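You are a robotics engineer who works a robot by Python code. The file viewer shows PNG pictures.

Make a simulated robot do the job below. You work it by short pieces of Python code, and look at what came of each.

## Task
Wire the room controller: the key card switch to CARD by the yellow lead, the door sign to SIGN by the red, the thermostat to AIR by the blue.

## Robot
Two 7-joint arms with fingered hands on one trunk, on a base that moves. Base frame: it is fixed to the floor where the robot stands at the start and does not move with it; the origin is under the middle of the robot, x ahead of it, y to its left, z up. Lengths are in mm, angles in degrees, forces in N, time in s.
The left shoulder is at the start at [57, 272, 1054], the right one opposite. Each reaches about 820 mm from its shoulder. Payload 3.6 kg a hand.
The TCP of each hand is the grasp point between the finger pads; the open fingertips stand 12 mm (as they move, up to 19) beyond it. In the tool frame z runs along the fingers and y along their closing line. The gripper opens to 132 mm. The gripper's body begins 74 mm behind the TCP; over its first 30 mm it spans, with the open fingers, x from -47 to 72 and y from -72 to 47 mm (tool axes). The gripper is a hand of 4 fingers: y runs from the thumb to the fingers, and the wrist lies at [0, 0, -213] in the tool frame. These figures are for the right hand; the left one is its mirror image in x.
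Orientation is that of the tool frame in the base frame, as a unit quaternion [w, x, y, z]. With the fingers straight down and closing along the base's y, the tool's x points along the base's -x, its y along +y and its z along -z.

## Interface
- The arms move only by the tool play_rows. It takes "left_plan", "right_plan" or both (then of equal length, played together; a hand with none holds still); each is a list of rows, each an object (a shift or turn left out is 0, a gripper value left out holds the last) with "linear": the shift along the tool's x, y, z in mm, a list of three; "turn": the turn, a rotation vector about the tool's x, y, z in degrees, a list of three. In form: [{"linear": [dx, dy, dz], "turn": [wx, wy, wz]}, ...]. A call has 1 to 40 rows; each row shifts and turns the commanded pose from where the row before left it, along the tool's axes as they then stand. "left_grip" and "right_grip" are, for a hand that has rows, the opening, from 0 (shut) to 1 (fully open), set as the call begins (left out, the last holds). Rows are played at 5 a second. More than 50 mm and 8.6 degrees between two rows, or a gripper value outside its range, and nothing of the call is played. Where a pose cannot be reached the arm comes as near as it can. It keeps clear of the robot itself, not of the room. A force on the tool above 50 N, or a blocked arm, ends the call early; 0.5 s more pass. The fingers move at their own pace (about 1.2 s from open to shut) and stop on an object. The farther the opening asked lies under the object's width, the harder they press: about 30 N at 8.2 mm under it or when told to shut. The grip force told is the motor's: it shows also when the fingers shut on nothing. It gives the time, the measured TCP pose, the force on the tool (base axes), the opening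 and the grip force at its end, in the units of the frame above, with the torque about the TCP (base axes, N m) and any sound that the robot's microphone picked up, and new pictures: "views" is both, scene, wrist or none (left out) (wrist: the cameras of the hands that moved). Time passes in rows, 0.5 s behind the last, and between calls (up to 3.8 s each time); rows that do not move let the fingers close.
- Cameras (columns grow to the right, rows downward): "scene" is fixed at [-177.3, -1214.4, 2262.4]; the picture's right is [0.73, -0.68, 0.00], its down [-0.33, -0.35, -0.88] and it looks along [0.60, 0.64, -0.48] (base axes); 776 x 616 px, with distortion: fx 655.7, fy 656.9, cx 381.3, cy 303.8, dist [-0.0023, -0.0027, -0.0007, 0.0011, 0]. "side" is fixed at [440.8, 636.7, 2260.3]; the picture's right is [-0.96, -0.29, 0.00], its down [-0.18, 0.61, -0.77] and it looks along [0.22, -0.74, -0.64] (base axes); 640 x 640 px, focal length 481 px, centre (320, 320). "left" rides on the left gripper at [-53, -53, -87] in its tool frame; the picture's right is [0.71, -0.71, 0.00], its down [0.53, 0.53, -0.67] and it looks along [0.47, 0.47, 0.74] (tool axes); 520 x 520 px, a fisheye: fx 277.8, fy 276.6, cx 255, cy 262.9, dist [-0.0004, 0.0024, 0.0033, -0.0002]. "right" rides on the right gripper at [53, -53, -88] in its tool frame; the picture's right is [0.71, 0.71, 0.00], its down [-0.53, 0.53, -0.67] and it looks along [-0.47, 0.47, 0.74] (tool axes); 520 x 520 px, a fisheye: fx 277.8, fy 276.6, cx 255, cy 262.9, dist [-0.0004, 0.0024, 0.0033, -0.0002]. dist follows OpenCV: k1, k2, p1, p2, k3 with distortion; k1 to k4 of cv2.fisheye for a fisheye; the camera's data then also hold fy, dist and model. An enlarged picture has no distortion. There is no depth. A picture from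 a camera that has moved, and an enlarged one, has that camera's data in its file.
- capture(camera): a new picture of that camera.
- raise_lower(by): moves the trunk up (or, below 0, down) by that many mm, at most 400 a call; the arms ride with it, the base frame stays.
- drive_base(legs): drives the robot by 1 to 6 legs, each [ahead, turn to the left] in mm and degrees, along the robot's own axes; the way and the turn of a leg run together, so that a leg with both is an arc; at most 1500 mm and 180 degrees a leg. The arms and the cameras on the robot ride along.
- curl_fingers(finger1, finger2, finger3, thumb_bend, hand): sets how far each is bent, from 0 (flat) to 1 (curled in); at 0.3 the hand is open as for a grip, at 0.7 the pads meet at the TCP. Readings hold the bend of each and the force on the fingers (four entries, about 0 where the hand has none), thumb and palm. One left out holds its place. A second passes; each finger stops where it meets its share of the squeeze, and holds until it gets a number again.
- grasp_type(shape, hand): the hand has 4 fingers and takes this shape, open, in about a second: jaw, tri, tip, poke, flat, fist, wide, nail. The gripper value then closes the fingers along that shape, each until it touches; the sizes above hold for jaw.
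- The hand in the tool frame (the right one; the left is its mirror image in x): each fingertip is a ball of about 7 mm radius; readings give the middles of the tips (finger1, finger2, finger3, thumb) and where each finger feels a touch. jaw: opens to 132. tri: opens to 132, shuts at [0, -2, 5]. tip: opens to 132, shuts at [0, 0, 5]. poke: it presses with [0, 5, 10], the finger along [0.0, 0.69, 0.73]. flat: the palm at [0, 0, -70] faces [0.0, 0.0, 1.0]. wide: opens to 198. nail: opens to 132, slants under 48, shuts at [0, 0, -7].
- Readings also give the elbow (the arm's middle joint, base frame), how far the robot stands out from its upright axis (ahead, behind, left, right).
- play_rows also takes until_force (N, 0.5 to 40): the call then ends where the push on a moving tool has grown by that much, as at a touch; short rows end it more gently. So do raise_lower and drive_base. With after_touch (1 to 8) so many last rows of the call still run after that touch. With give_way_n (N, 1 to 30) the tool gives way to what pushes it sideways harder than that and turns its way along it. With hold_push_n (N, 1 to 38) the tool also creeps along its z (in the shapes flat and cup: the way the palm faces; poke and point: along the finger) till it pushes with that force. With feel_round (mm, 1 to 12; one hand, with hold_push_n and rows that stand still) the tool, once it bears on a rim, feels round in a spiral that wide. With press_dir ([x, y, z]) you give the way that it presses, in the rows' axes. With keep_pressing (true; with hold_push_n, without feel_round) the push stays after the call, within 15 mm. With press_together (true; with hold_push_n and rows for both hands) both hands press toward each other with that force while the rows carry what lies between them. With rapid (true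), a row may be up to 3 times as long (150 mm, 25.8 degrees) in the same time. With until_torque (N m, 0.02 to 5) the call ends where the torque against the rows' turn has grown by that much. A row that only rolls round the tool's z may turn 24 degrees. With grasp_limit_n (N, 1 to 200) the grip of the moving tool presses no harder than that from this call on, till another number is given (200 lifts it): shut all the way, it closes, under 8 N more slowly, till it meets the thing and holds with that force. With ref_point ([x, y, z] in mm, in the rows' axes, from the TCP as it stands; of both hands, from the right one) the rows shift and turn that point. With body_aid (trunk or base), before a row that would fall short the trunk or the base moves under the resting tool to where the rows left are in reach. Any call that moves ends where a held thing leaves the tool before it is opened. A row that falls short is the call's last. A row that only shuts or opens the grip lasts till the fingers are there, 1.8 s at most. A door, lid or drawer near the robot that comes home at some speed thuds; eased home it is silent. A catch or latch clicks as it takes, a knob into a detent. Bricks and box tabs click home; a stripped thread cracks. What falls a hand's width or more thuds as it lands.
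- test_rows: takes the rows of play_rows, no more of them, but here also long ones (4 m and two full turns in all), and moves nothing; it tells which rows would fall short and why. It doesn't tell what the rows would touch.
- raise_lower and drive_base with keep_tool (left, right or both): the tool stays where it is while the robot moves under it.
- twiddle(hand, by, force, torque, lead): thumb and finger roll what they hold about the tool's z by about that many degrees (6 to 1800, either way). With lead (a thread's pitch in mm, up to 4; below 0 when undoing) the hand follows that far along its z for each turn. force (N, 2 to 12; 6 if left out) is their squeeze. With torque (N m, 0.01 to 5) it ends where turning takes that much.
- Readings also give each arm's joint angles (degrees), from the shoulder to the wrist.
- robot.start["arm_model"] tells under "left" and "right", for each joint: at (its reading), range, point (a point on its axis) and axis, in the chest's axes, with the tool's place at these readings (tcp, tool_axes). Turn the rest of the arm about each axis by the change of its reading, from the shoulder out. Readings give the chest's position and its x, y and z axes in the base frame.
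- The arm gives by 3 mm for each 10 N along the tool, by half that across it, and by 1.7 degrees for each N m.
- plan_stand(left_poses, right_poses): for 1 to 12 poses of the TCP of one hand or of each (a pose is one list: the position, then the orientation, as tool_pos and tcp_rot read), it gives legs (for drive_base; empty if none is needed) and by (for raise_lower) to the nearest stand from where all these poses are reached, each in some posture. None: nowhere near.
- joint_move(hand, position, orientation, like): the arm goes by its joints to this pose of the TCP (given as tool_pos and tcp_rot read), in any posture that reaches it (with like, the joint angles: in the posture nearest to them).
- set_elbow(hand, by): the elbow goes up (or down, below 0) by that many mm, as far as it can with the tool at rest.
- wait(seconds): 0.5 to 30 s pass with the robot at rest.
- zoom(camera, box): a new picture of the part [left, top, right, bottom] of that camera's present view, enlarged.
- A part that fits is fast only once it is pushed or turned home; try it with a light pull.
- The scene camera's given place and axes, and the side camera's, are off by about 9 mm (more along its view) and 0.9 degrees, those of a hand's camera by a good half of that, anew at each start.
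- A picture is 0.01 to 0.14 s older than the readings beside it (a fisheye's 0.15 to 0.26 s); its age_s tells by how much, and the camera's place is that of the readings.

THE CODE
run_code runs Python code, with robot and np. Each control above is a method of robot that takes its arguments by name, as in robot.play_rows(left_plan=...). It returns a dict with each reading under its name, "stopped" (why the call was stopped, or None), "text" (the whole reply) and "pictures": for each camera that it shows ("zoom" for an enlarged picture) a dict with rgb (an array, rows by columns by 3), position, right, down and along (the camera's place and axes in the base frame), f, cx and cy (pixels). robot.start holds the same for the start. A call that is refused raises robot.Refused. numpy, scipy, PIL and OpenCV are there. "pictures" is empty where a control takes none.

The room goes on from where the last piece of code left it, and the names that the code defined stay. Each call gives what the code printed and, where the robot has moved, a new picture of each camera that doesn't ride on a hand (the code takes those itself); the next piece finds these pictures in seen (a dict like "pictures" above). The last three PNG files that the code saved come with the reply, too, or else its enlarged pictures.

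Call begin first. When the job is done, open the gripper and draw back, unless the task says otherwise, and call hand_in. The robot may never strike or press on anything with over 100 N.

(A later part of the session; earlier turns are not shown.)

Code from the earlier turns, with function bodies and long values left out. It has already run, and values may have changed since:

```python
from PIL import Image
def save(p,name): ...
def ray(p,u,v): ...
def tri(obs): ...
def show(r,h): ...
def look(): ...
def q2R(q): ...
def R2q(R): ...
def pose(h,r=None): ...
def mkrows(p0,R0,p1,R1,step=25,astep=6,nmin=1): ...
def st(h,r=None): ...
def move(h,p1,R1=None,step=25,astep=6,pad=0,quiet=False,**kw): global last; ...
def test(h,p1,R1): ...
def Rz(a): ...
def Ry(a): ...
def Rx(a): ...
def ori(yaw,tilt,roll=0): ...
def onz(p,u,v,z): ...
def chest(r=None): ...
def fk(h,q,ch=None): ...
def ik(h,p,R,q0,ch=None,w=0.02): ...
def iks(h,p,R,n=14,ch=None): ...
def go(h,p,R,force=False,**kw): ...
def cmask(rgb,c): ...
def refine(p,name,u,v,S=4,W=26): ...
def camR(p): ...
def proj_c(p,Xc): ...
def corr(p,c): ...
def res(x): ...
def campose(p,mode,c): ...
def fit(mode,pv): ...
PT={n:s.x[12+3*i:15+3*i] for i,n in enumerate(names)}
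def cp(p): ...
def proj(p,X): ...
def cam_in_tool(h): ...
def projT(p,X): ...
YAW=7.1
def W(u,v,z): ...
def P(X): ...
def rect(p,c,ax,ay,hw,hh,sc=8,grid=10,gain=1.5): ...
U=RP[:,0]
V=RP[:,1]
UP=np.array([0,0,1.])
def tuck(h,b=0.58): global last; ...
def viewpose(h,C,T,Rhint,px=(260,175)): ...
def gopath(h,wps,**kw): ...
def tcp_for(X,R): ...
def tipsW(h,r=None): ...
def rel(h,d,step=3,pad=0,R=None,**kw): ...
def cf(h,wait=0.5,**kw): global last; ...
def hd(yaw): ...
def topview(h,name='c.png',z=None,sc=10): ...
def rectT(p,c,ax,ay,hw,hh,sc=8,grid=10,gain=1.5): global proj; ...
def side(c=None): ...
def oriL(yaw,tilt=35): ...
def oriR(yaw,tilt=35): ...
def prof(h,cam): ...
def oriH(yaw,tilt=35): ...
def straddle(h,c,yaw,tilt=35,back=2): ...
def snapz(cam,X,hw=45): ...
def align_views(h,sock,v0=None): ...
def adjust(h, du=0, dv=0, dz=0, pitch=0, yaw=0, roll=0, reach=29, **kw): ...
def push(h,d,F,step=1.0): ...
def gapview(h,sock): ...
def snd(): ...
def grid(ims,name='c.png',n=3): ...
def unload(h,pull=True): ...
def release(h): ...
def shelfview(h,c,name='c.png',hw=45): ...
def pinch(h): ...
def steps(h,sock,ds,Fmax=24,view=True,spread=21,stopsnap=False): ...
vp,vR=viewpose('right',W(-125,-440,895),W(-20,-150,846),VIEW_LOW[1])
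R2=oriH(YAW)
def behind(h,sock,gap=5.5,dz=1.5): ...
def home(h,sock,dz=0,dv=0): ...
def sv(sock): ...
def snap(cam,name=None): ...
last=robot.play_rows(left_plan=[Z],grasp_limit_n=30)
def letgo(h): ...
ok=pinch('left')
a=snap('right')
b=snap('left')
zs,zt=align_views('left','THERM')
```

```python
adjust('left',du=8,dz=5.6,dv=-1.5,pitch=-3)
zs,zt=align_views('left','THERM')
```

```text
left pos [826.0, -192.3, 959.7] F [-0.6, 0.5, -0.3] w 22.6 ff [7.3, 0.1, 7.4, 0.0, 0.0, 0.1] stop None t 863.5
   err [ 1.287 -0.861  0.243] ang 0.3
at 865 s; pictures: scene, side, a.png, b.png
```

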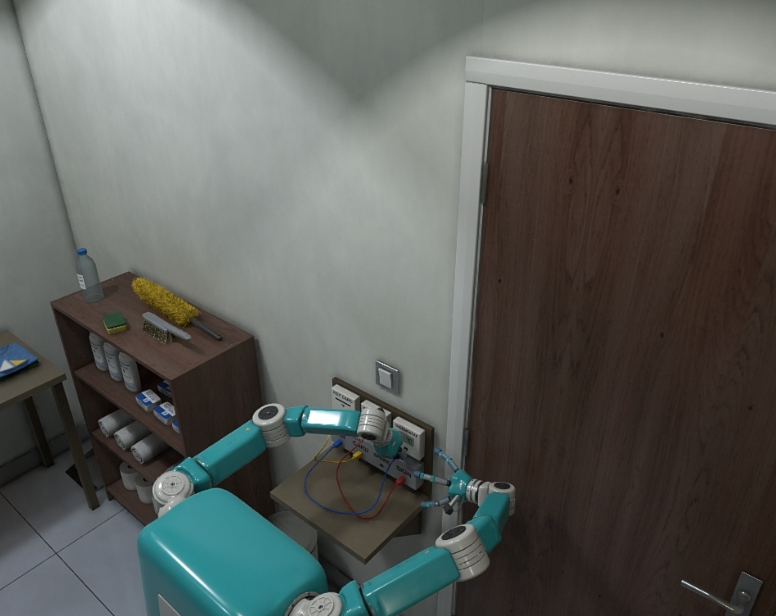

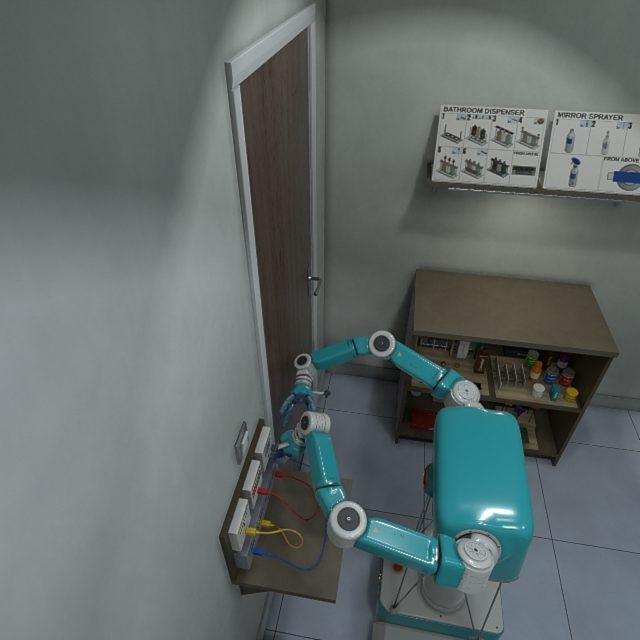

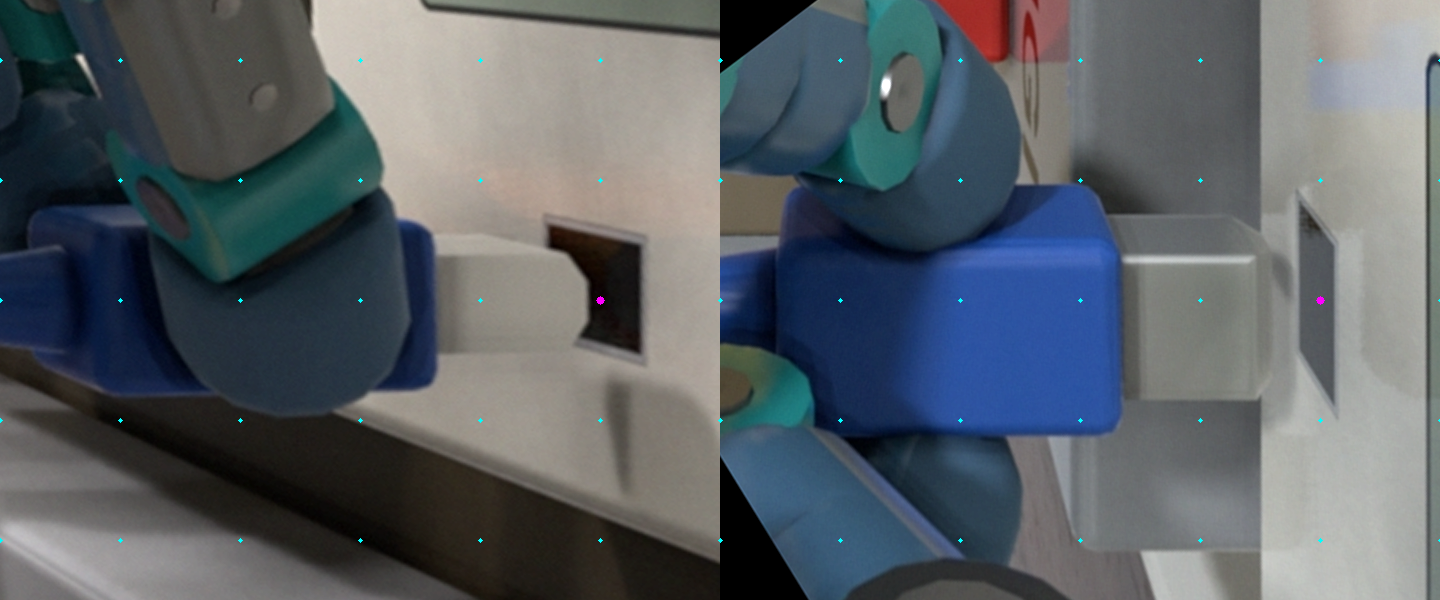

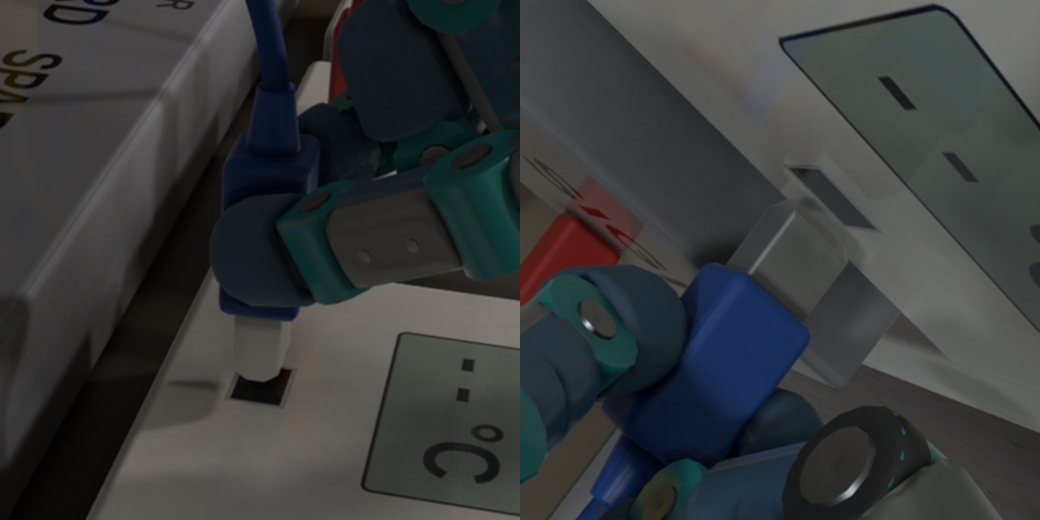

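```python
push('left',14,6)
zs,zt=align_views('left','THERM')
```

```text
moved [11.225  1.121  0.7  ] F [-5.359  0.667  0.3  ] pin [ -10.985 -167.341  956.064] ff [8.0, 0.1, 7.7, 0.0, 0.0, 0.0] [-12.9, 0.6, 8.3] [11.7, 0.3, 7.8]
   None []
at 869 s; pictures: scene, side, a.png, b.png
```

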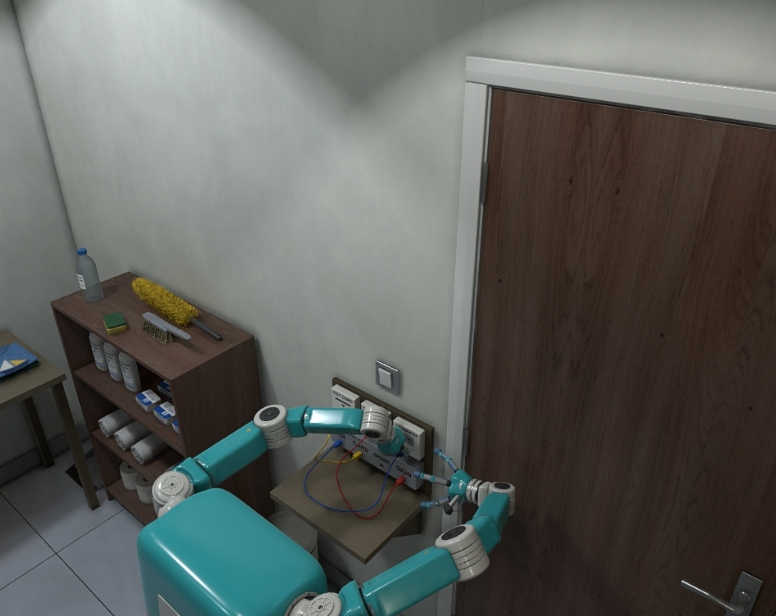

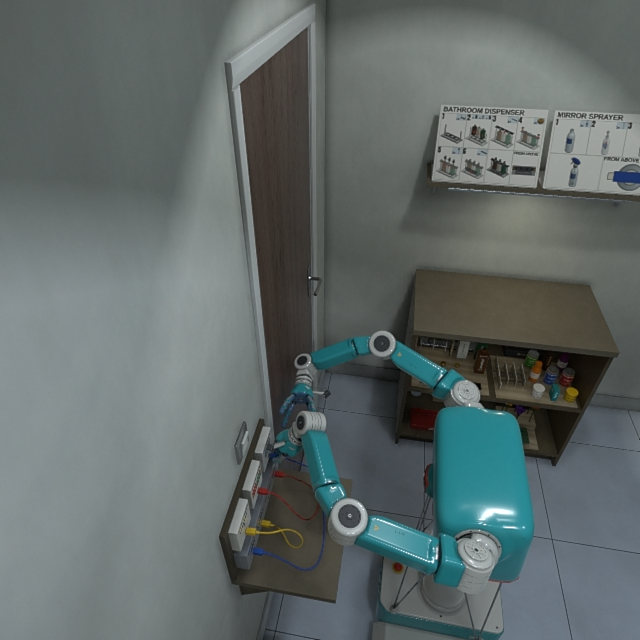

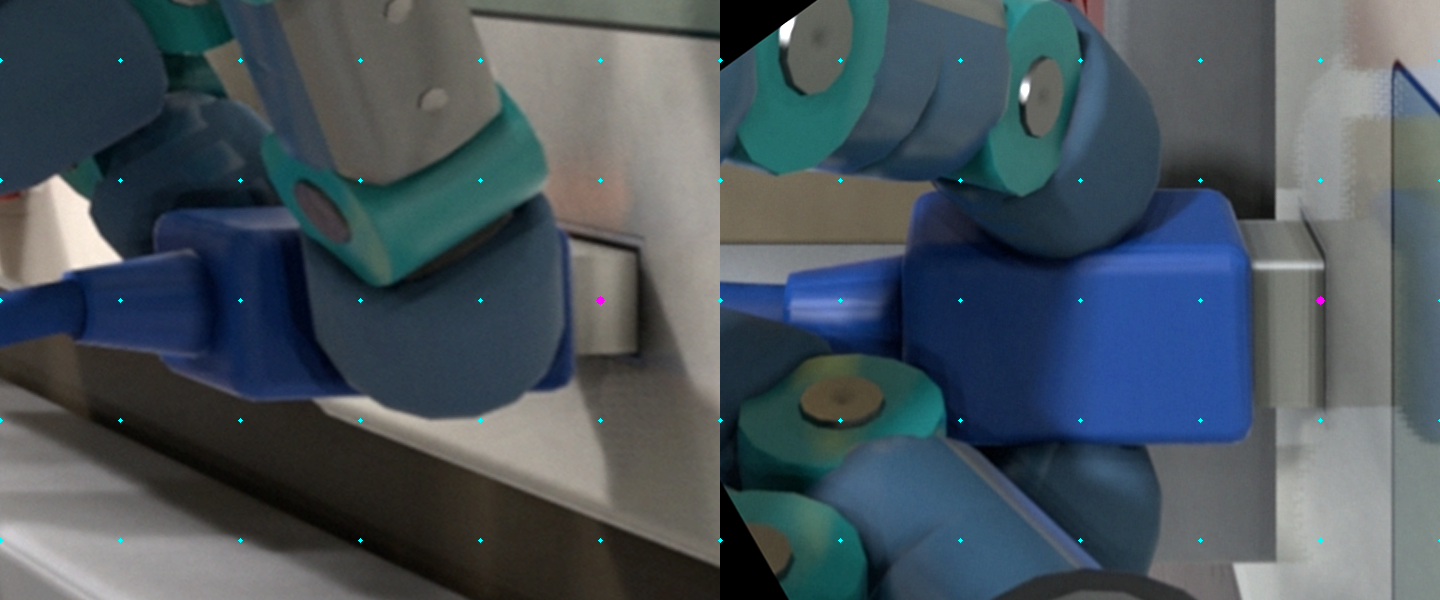

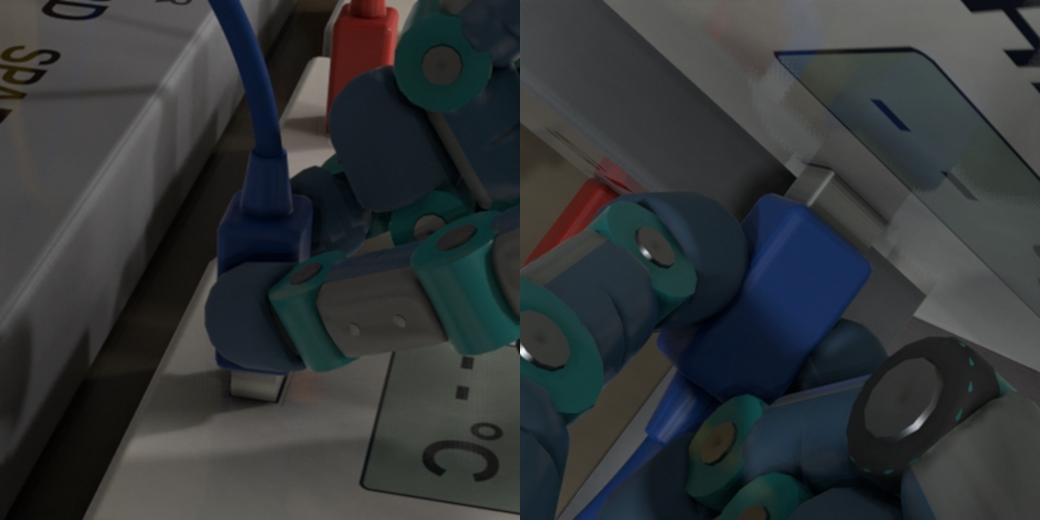

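```python
steps('left','THERM',[2.0],Fmax=8,view=False,spread=30)
zs,zt=behind('left','THERM',gap=5,dz=1.5)
```

```text
0 [-8.2  0.7  0.3] [  -8.3 -168.9  955.8] [-12.9   0.6   8.3] [11.7  0.3  7.8] [8.9, 0.0, 7.7, 0.1, 0.0, 0.0] []
{'finger1': 0.63, 'finger3': 0.63} [0.63, 1.0, 0.63, 0.92] [[-18.4, 0.2, 6.2], [0.3, -17.0, -50.7], [18.4, -0.2, 4.8], [0.2, 17.9, -21.3]] [0.0, 0.0, 0.1, 0.0, 0.0, 0.1]
left pos [814.5, -193.4, 956.1] F [-0.4, 0.7, -0.3] w 22.7 ff [0.0, 0.0, 0.0, 0.0, 0.1, 0.0] stop None t 874.8
   err [-2.668 -0.961 -0.212] ang 0.0
at 876 s; pictures: scene, side, a.png, b.png
```

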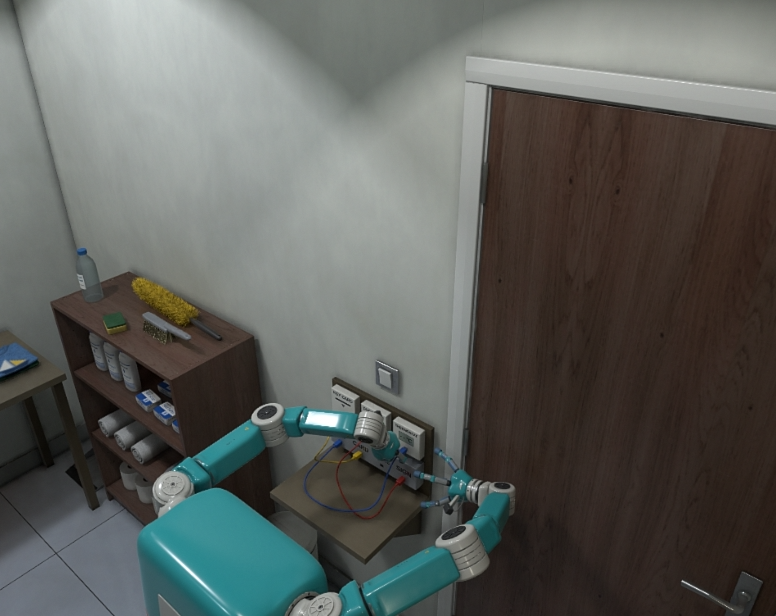

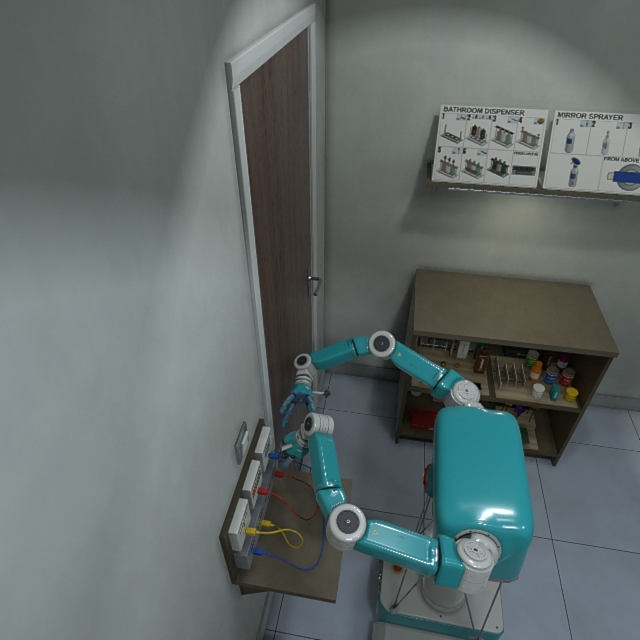

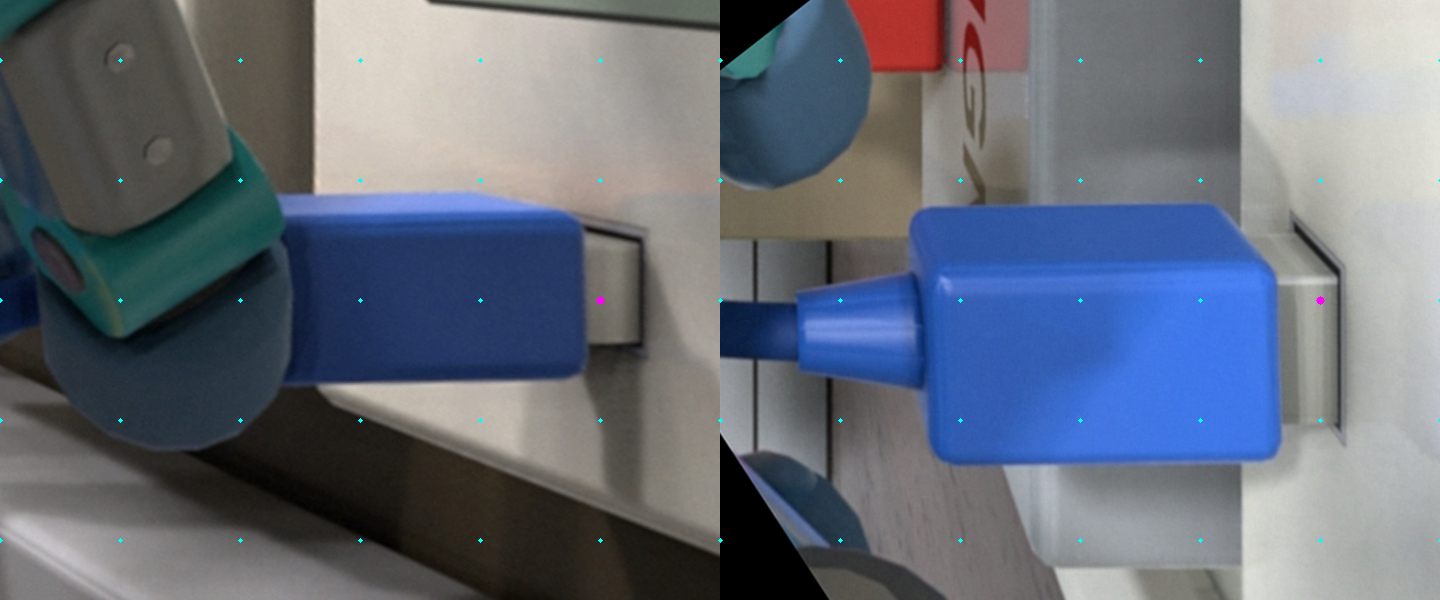

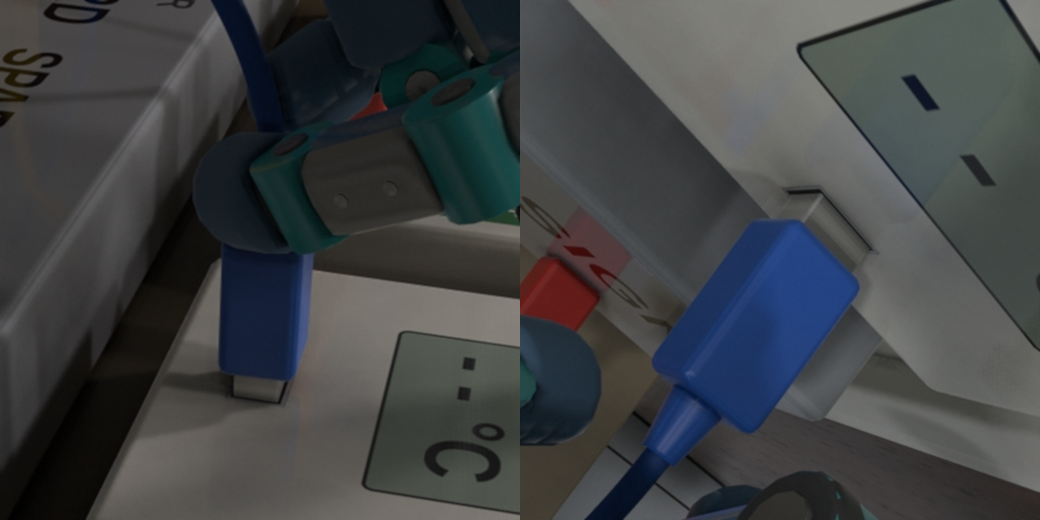

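```python
home('left','THERM',dz=0.8,dv=-0.7)
```

```text
{'finger1': 0.68, 'finger3': 0.68} [0.68, 1.0, 0.68, 0.92] [[-9.8, -0.1, 5.9], [0.3, -17.0, -50.7], [9.8, 0.0, 4.1], [0.2, 17.9, -21.3]] [0.0, 0.1, 0.0, 0.0, 0.0, 0.1]
{'finger1': 0.705, 'finger3': 0.705} [0.68, 1.0, 0.7, 0.93] [[-9.6, 0.1, 6.0], [0.3, -17.0, -50.7], [6.0, -0.8, 6.5], [0.2, 17.9, -21.3]] [1.6, 0.1, 1.7, 0.0, 0.0, 0.1]
0 [-7.  -0.   0.2] [ -32.8 -169.   952.5] [-9.6  0.1  6. ] [ 6.  -0.8  6.5] [2.7, 0.0, 2.7, 0.0, 0.0, 0.1] []
1 [-2.2  0.5 -0.4] [ -27.8 -167.8  953.7] [-9.6  0.1  6. ] [7.  1.  5.8] [1.4, 0.0, 1.9, 0.1, 0.1, 0.0] []
2 [-2.4 -1.6 -0.2] [ -26.2 -168.7  953.5] [-14.   -0.2   6. ] [2.2 1.  3.3] [2.4, 0.0, 3.8, 0.1, 0.0, 0.0] []
3 [-5.1 -0.9  0.8] [ -25.8 -169.2  953.1] [-11.1   0.3   6.1] [7.  0.6 5.4] [8.0, 0.0, 7.5, 0.0, 0.0, 0.0] []
4 [-9.8  0.9  0.7] [ -24.5 -167.6  953.6] [-8.8 -0.3  6. ] [8.2 0.2 6. ] [8.7, 0.0, 4.9, 0.0, 0.0, 0.1] []
5 [-12.9   1.2   0.7] [ -23.1 -168.9  952. ] [-9.5  0.4  5.8] [8.2 0.2 6. ] [11.4, 0.0, 6.0, 0.0, 0.1, 0.1] []
6 [-13.4   1.    1.6] [ -22.2 -169.4  952.8] [-10.7  -0.3   7. ] [5.9 0.2 5.3] [11.2, 0.1, 8.7, 0.1, 0.0, 0.0] []
7 [-12.2   0.1   2. ] [ -22.1 -169.5  952.9] [-10.7  -0.3   7. ] [5.9 0.2 5.3] [11.3, 0.0, 8.4, 0.0, 0.1, 0.0] []
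8 [-11.9  -0.1   1.1] [ -19.4 -170.5  953.3] [-10.7  -0.3   7. ] [5.9 0.2 5.3] [9.8, 0.1, 9.0, 0.1, 0.1, 0.1] ['heard: snap']
9 [-15.2  -0.1   1.3] [ -19.2 -170.5  953.7] [-10.7  -0.3   7. ] [ 5.3 -0.5  5.7] [11.4, 0.0, 9.9, 0.0, 0.1, 0.0] []
at 897 s; pictures: scene, side, c.png
```

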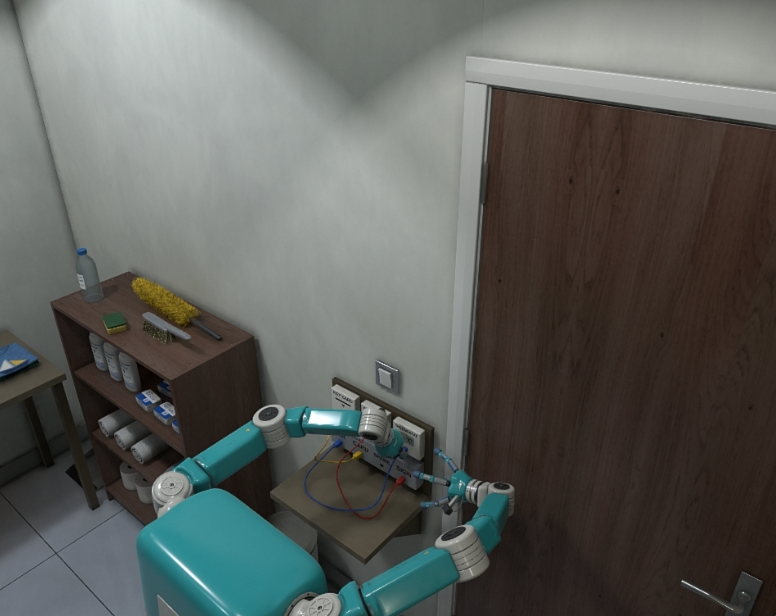

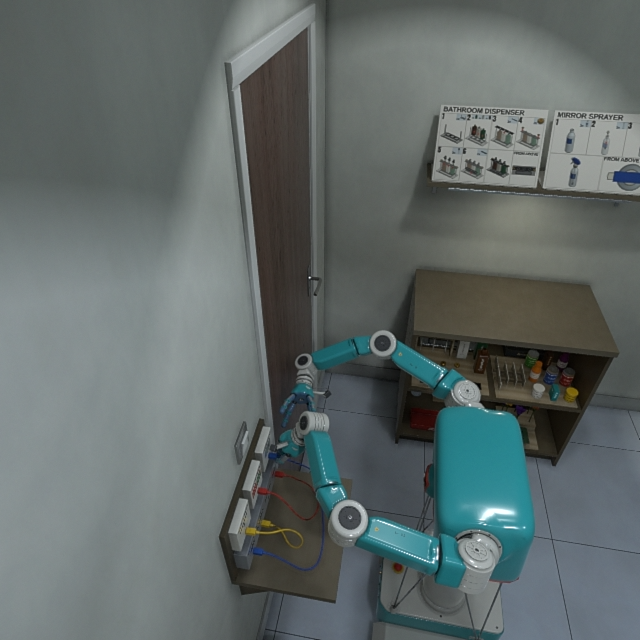

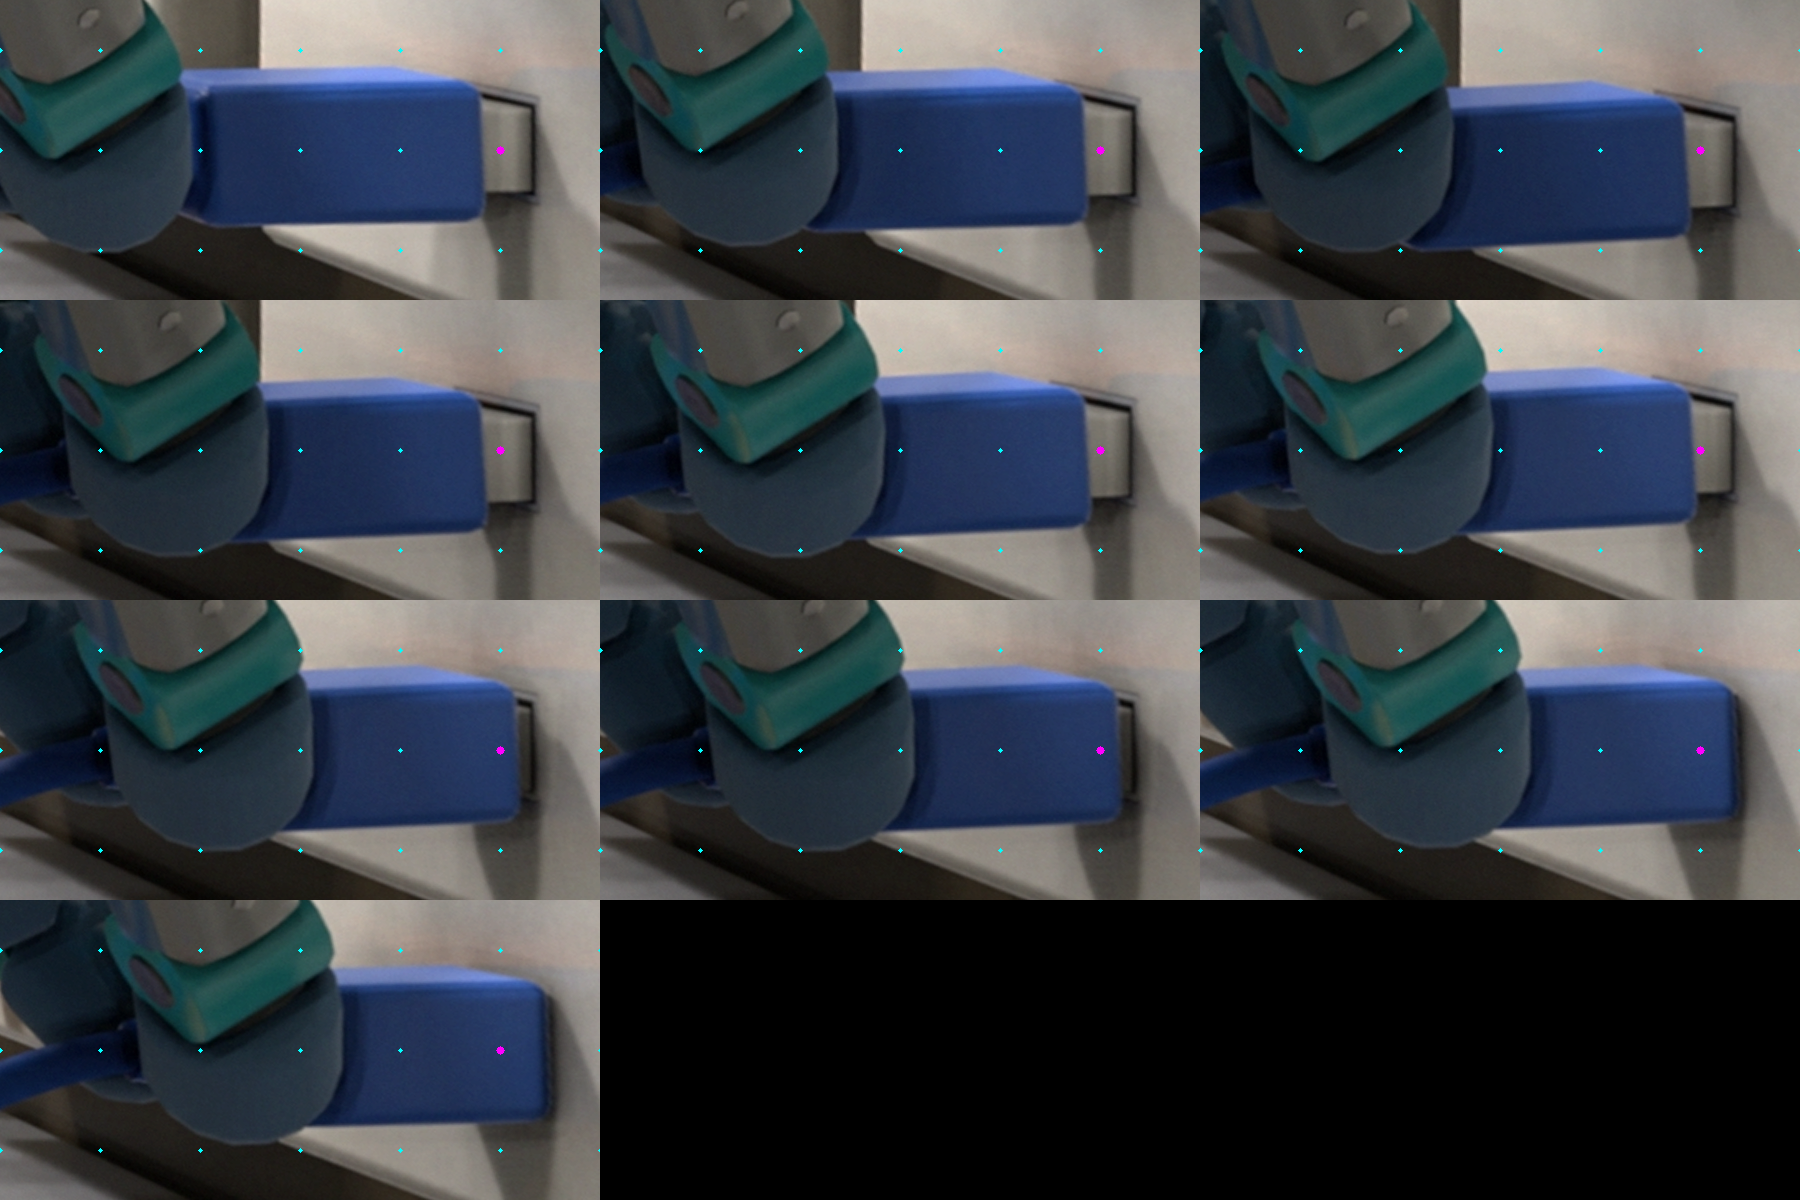

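```python
letgo('left')
rel('left',-U*14+UP*30,step=5,until_force=3)
go('left',tcp_for(W(-110,-160,1030),R2),R2,step=12)
grid([sv('AIR'),sv('CARD'),sv('SIGN'),sv('KEY'),sv('DOOR'),sv('THERM')])
a=snap('right'); b=snap('left')
Image.fromarray(np.hstack([a['rgb'],b['rgb']])).save('b.png')
z=robot.zoom(camera='side',box=[220,440,370,590]); Image.fromarray(z['pictures']['zoom']['rgb']).save('a.png')
```

```text
{'finger1': 0.6, 'finger3': 0.6} [0.6, 1.0, 0.6, 0.92] [[-22.6, -0.3, 5.3], [0.3, -17.0, -50.7], [22.8, 0.3, 5.2], [0.2, 17.9, -21.3]] [0.0, 0.1, 0.0, 0.0, 0.0, 0.0]
left pos [813.6, -193.0, 985.3] F [0.0, 0.3, -0.9] w 25.3 ff [0.1, 0.1, 0.0, 0.0, 0.0, 0.0] stop None t 903.9
   err [-1.307 -0.87   0.1  ] ang 0.2
left pos [738.5, -194.6, 1035.8] F [0.3, 0.4, -0.1] w 25.3 ff [0.1, 0.1, 0.1, 0.1, 0.0, 0.0] stop None t 906.7
   err [ 0.974 -0.036  1.704] ang 0.8
at 911 s; pictures: scene, side, c.png, b.png, a.png
```

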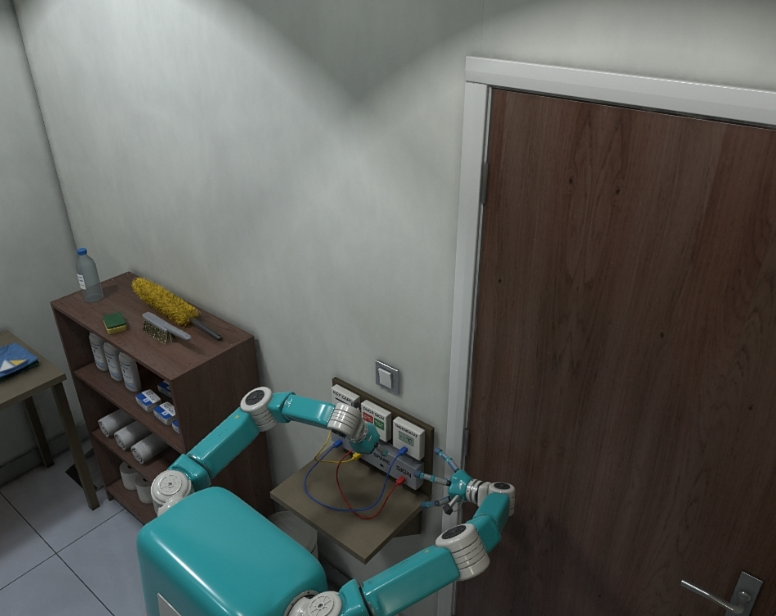

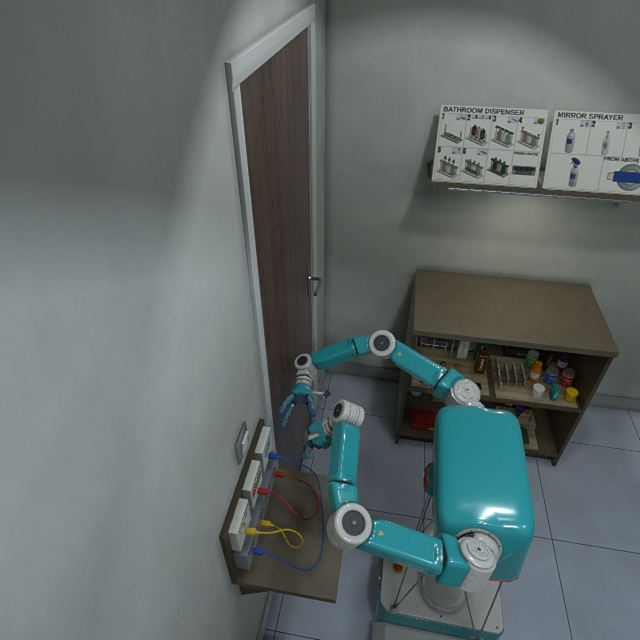

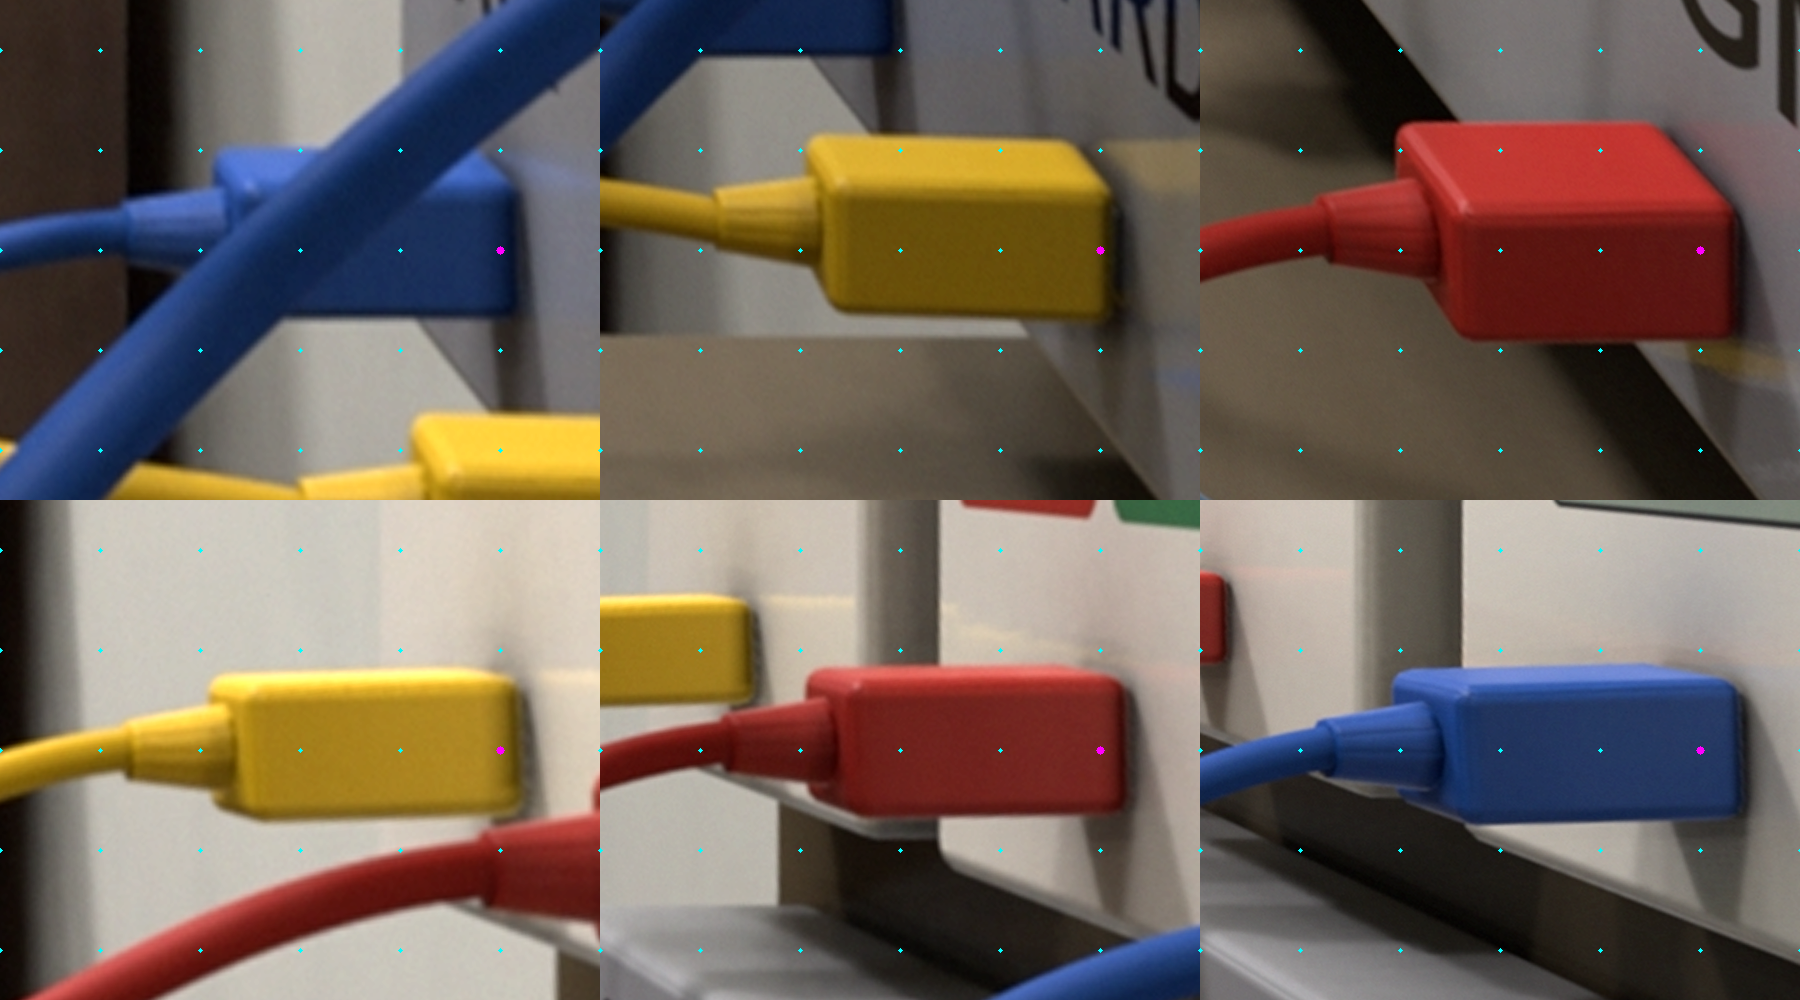

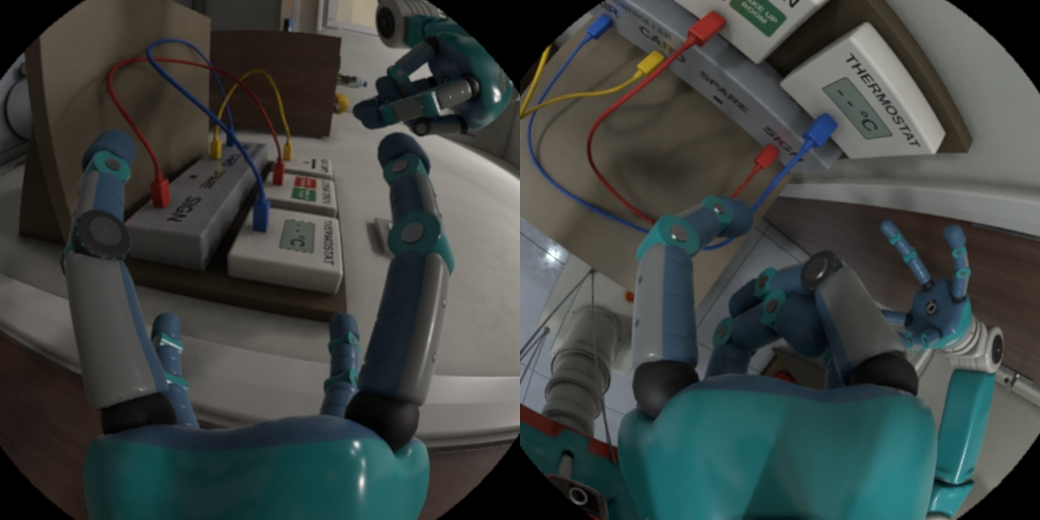

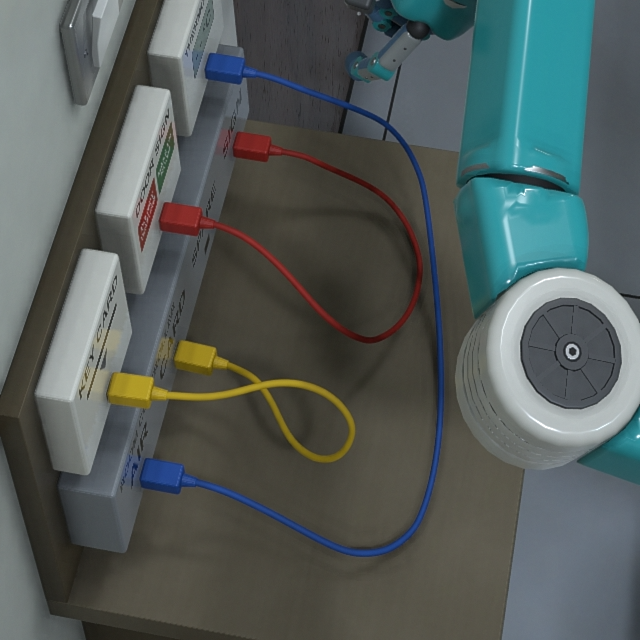

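```python
def tv(sock):
    S=PT[sock]; z=snapz('left',S-U*12,45); print(sock,P(z['position']).round(0)); return rect(z,S,U,-V,40,18,12,gain=1.8)[:,:600]
ims={}
go('left',tcp_for(W(-18,-200,995),R2),R2,step=10,until_force=4)
ims['THERM']=tv('THERM'); ims['SIGN']=tv('SIGN')
go('left',tcp_for(W(-18,-60,995),R2),R2,step=10,until_force=4)
ims['DOOR']=tv('DOOR'); ims['CARD']=tv('CARD')
go('left',tcp_for(W(-18,60,995),R2),R2,step=10,until_force=4)
ims['KEY']=tv('KEY'); ims['AIR']=tv('AIR')
grid([ims[k] for k in ['KEY','DOOR','THERM','AIR','CARD','SIGN']])
```

```text
left pos [834.6, -224.6, 1000.5] F [-0.6, 0.6, -0.1] w 25.3 ff [0.0, 0.0, 0.0, 0.0, 0.0, 0.0] stop None t 915.3
   err [ 0.836 -1.714  1.404] ang 0.4
THERM [ -27. -148. 1102.]
SIGN [ -27. -148. 1102.]
left pos [814.4, -84.0, 998.9] F [0.1, 0.1, 0.1] w 25.3 ff [0.0, 0.0, 0.1, 0.0, 0.0, 0.0] stop None t 922.6
   err [-2.06  -0.04  -0.196] ang 0.1
DOOR [ -29.   -7. 1100.]
CARD [ -29.   -7. 1100.]
left pos [803.6, 34.5, 999.0] F [-0.1, -1.0, -0.2] w 25.3 ff [0.0, 0.0, 0.1, 0.0, 0.1, 0.0] stop None t 929.4
   err [ 1.972 -0.62  -0.096] ang 0.1
KEY [ -26.  112. 1100.]
AIR [ -26.  112. 1100.]
at 930 s; pictures: scene, side, c.png
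```

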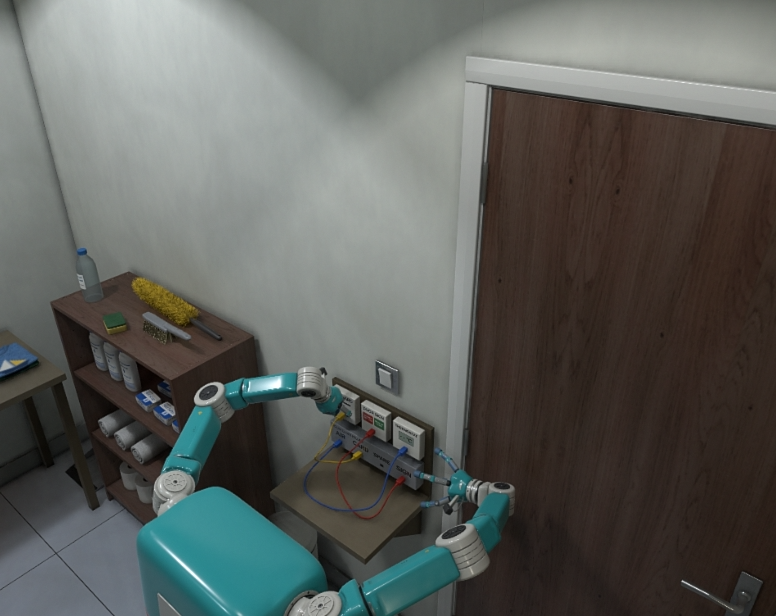

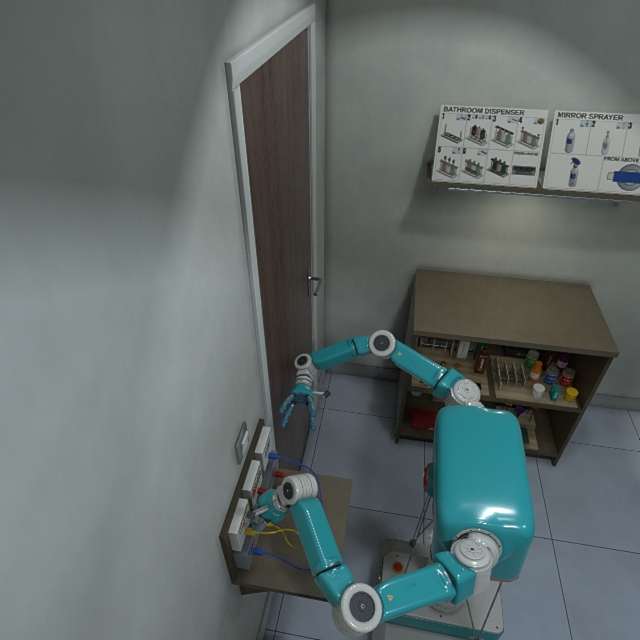

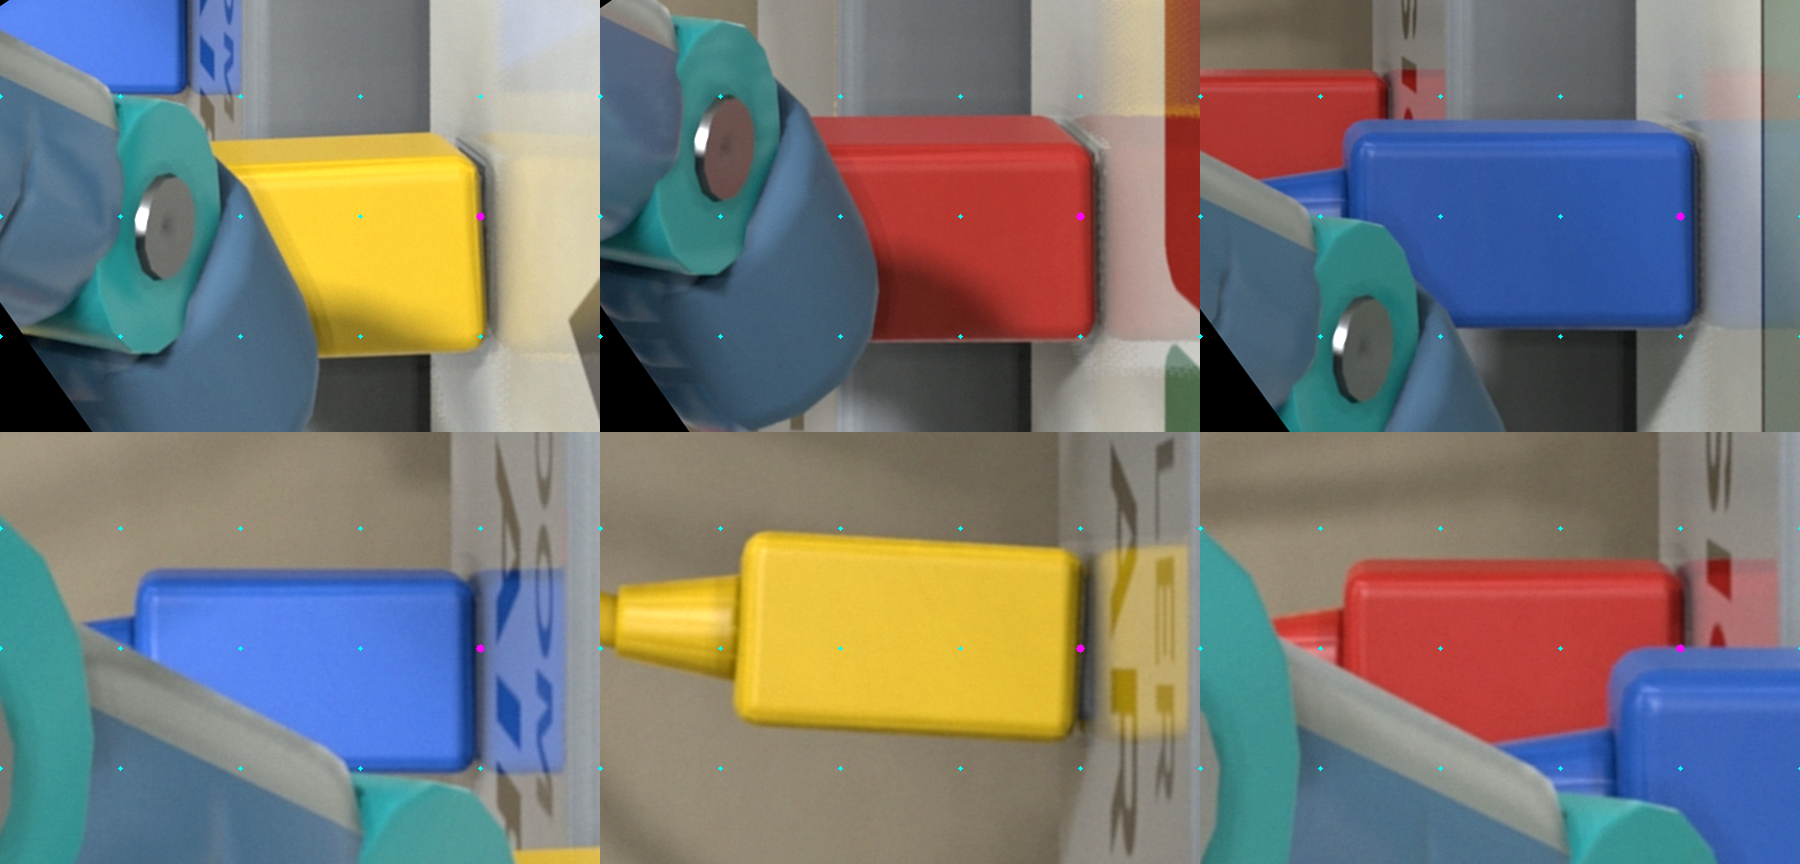

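```python
views=[]
R5=oriH(YAW,20)
for u,v in [(-130,90),(-170,-10),(-140,-130)]:
    go('left',tcp_for(W(u,v,1020),R5),R5,step=20,quiet=True)
    views.append(snap('left'))
views.append(snap('right'))
Image.fromarray(np.vstack([np.hstack([views[0]['rgb'],views[1]['rgb']]),np.hstack([views[2]['rgb'],views[3]['rgb']])])).save('a.png')
```

```text
at 937 s; pictures: scene, side, a.png
```

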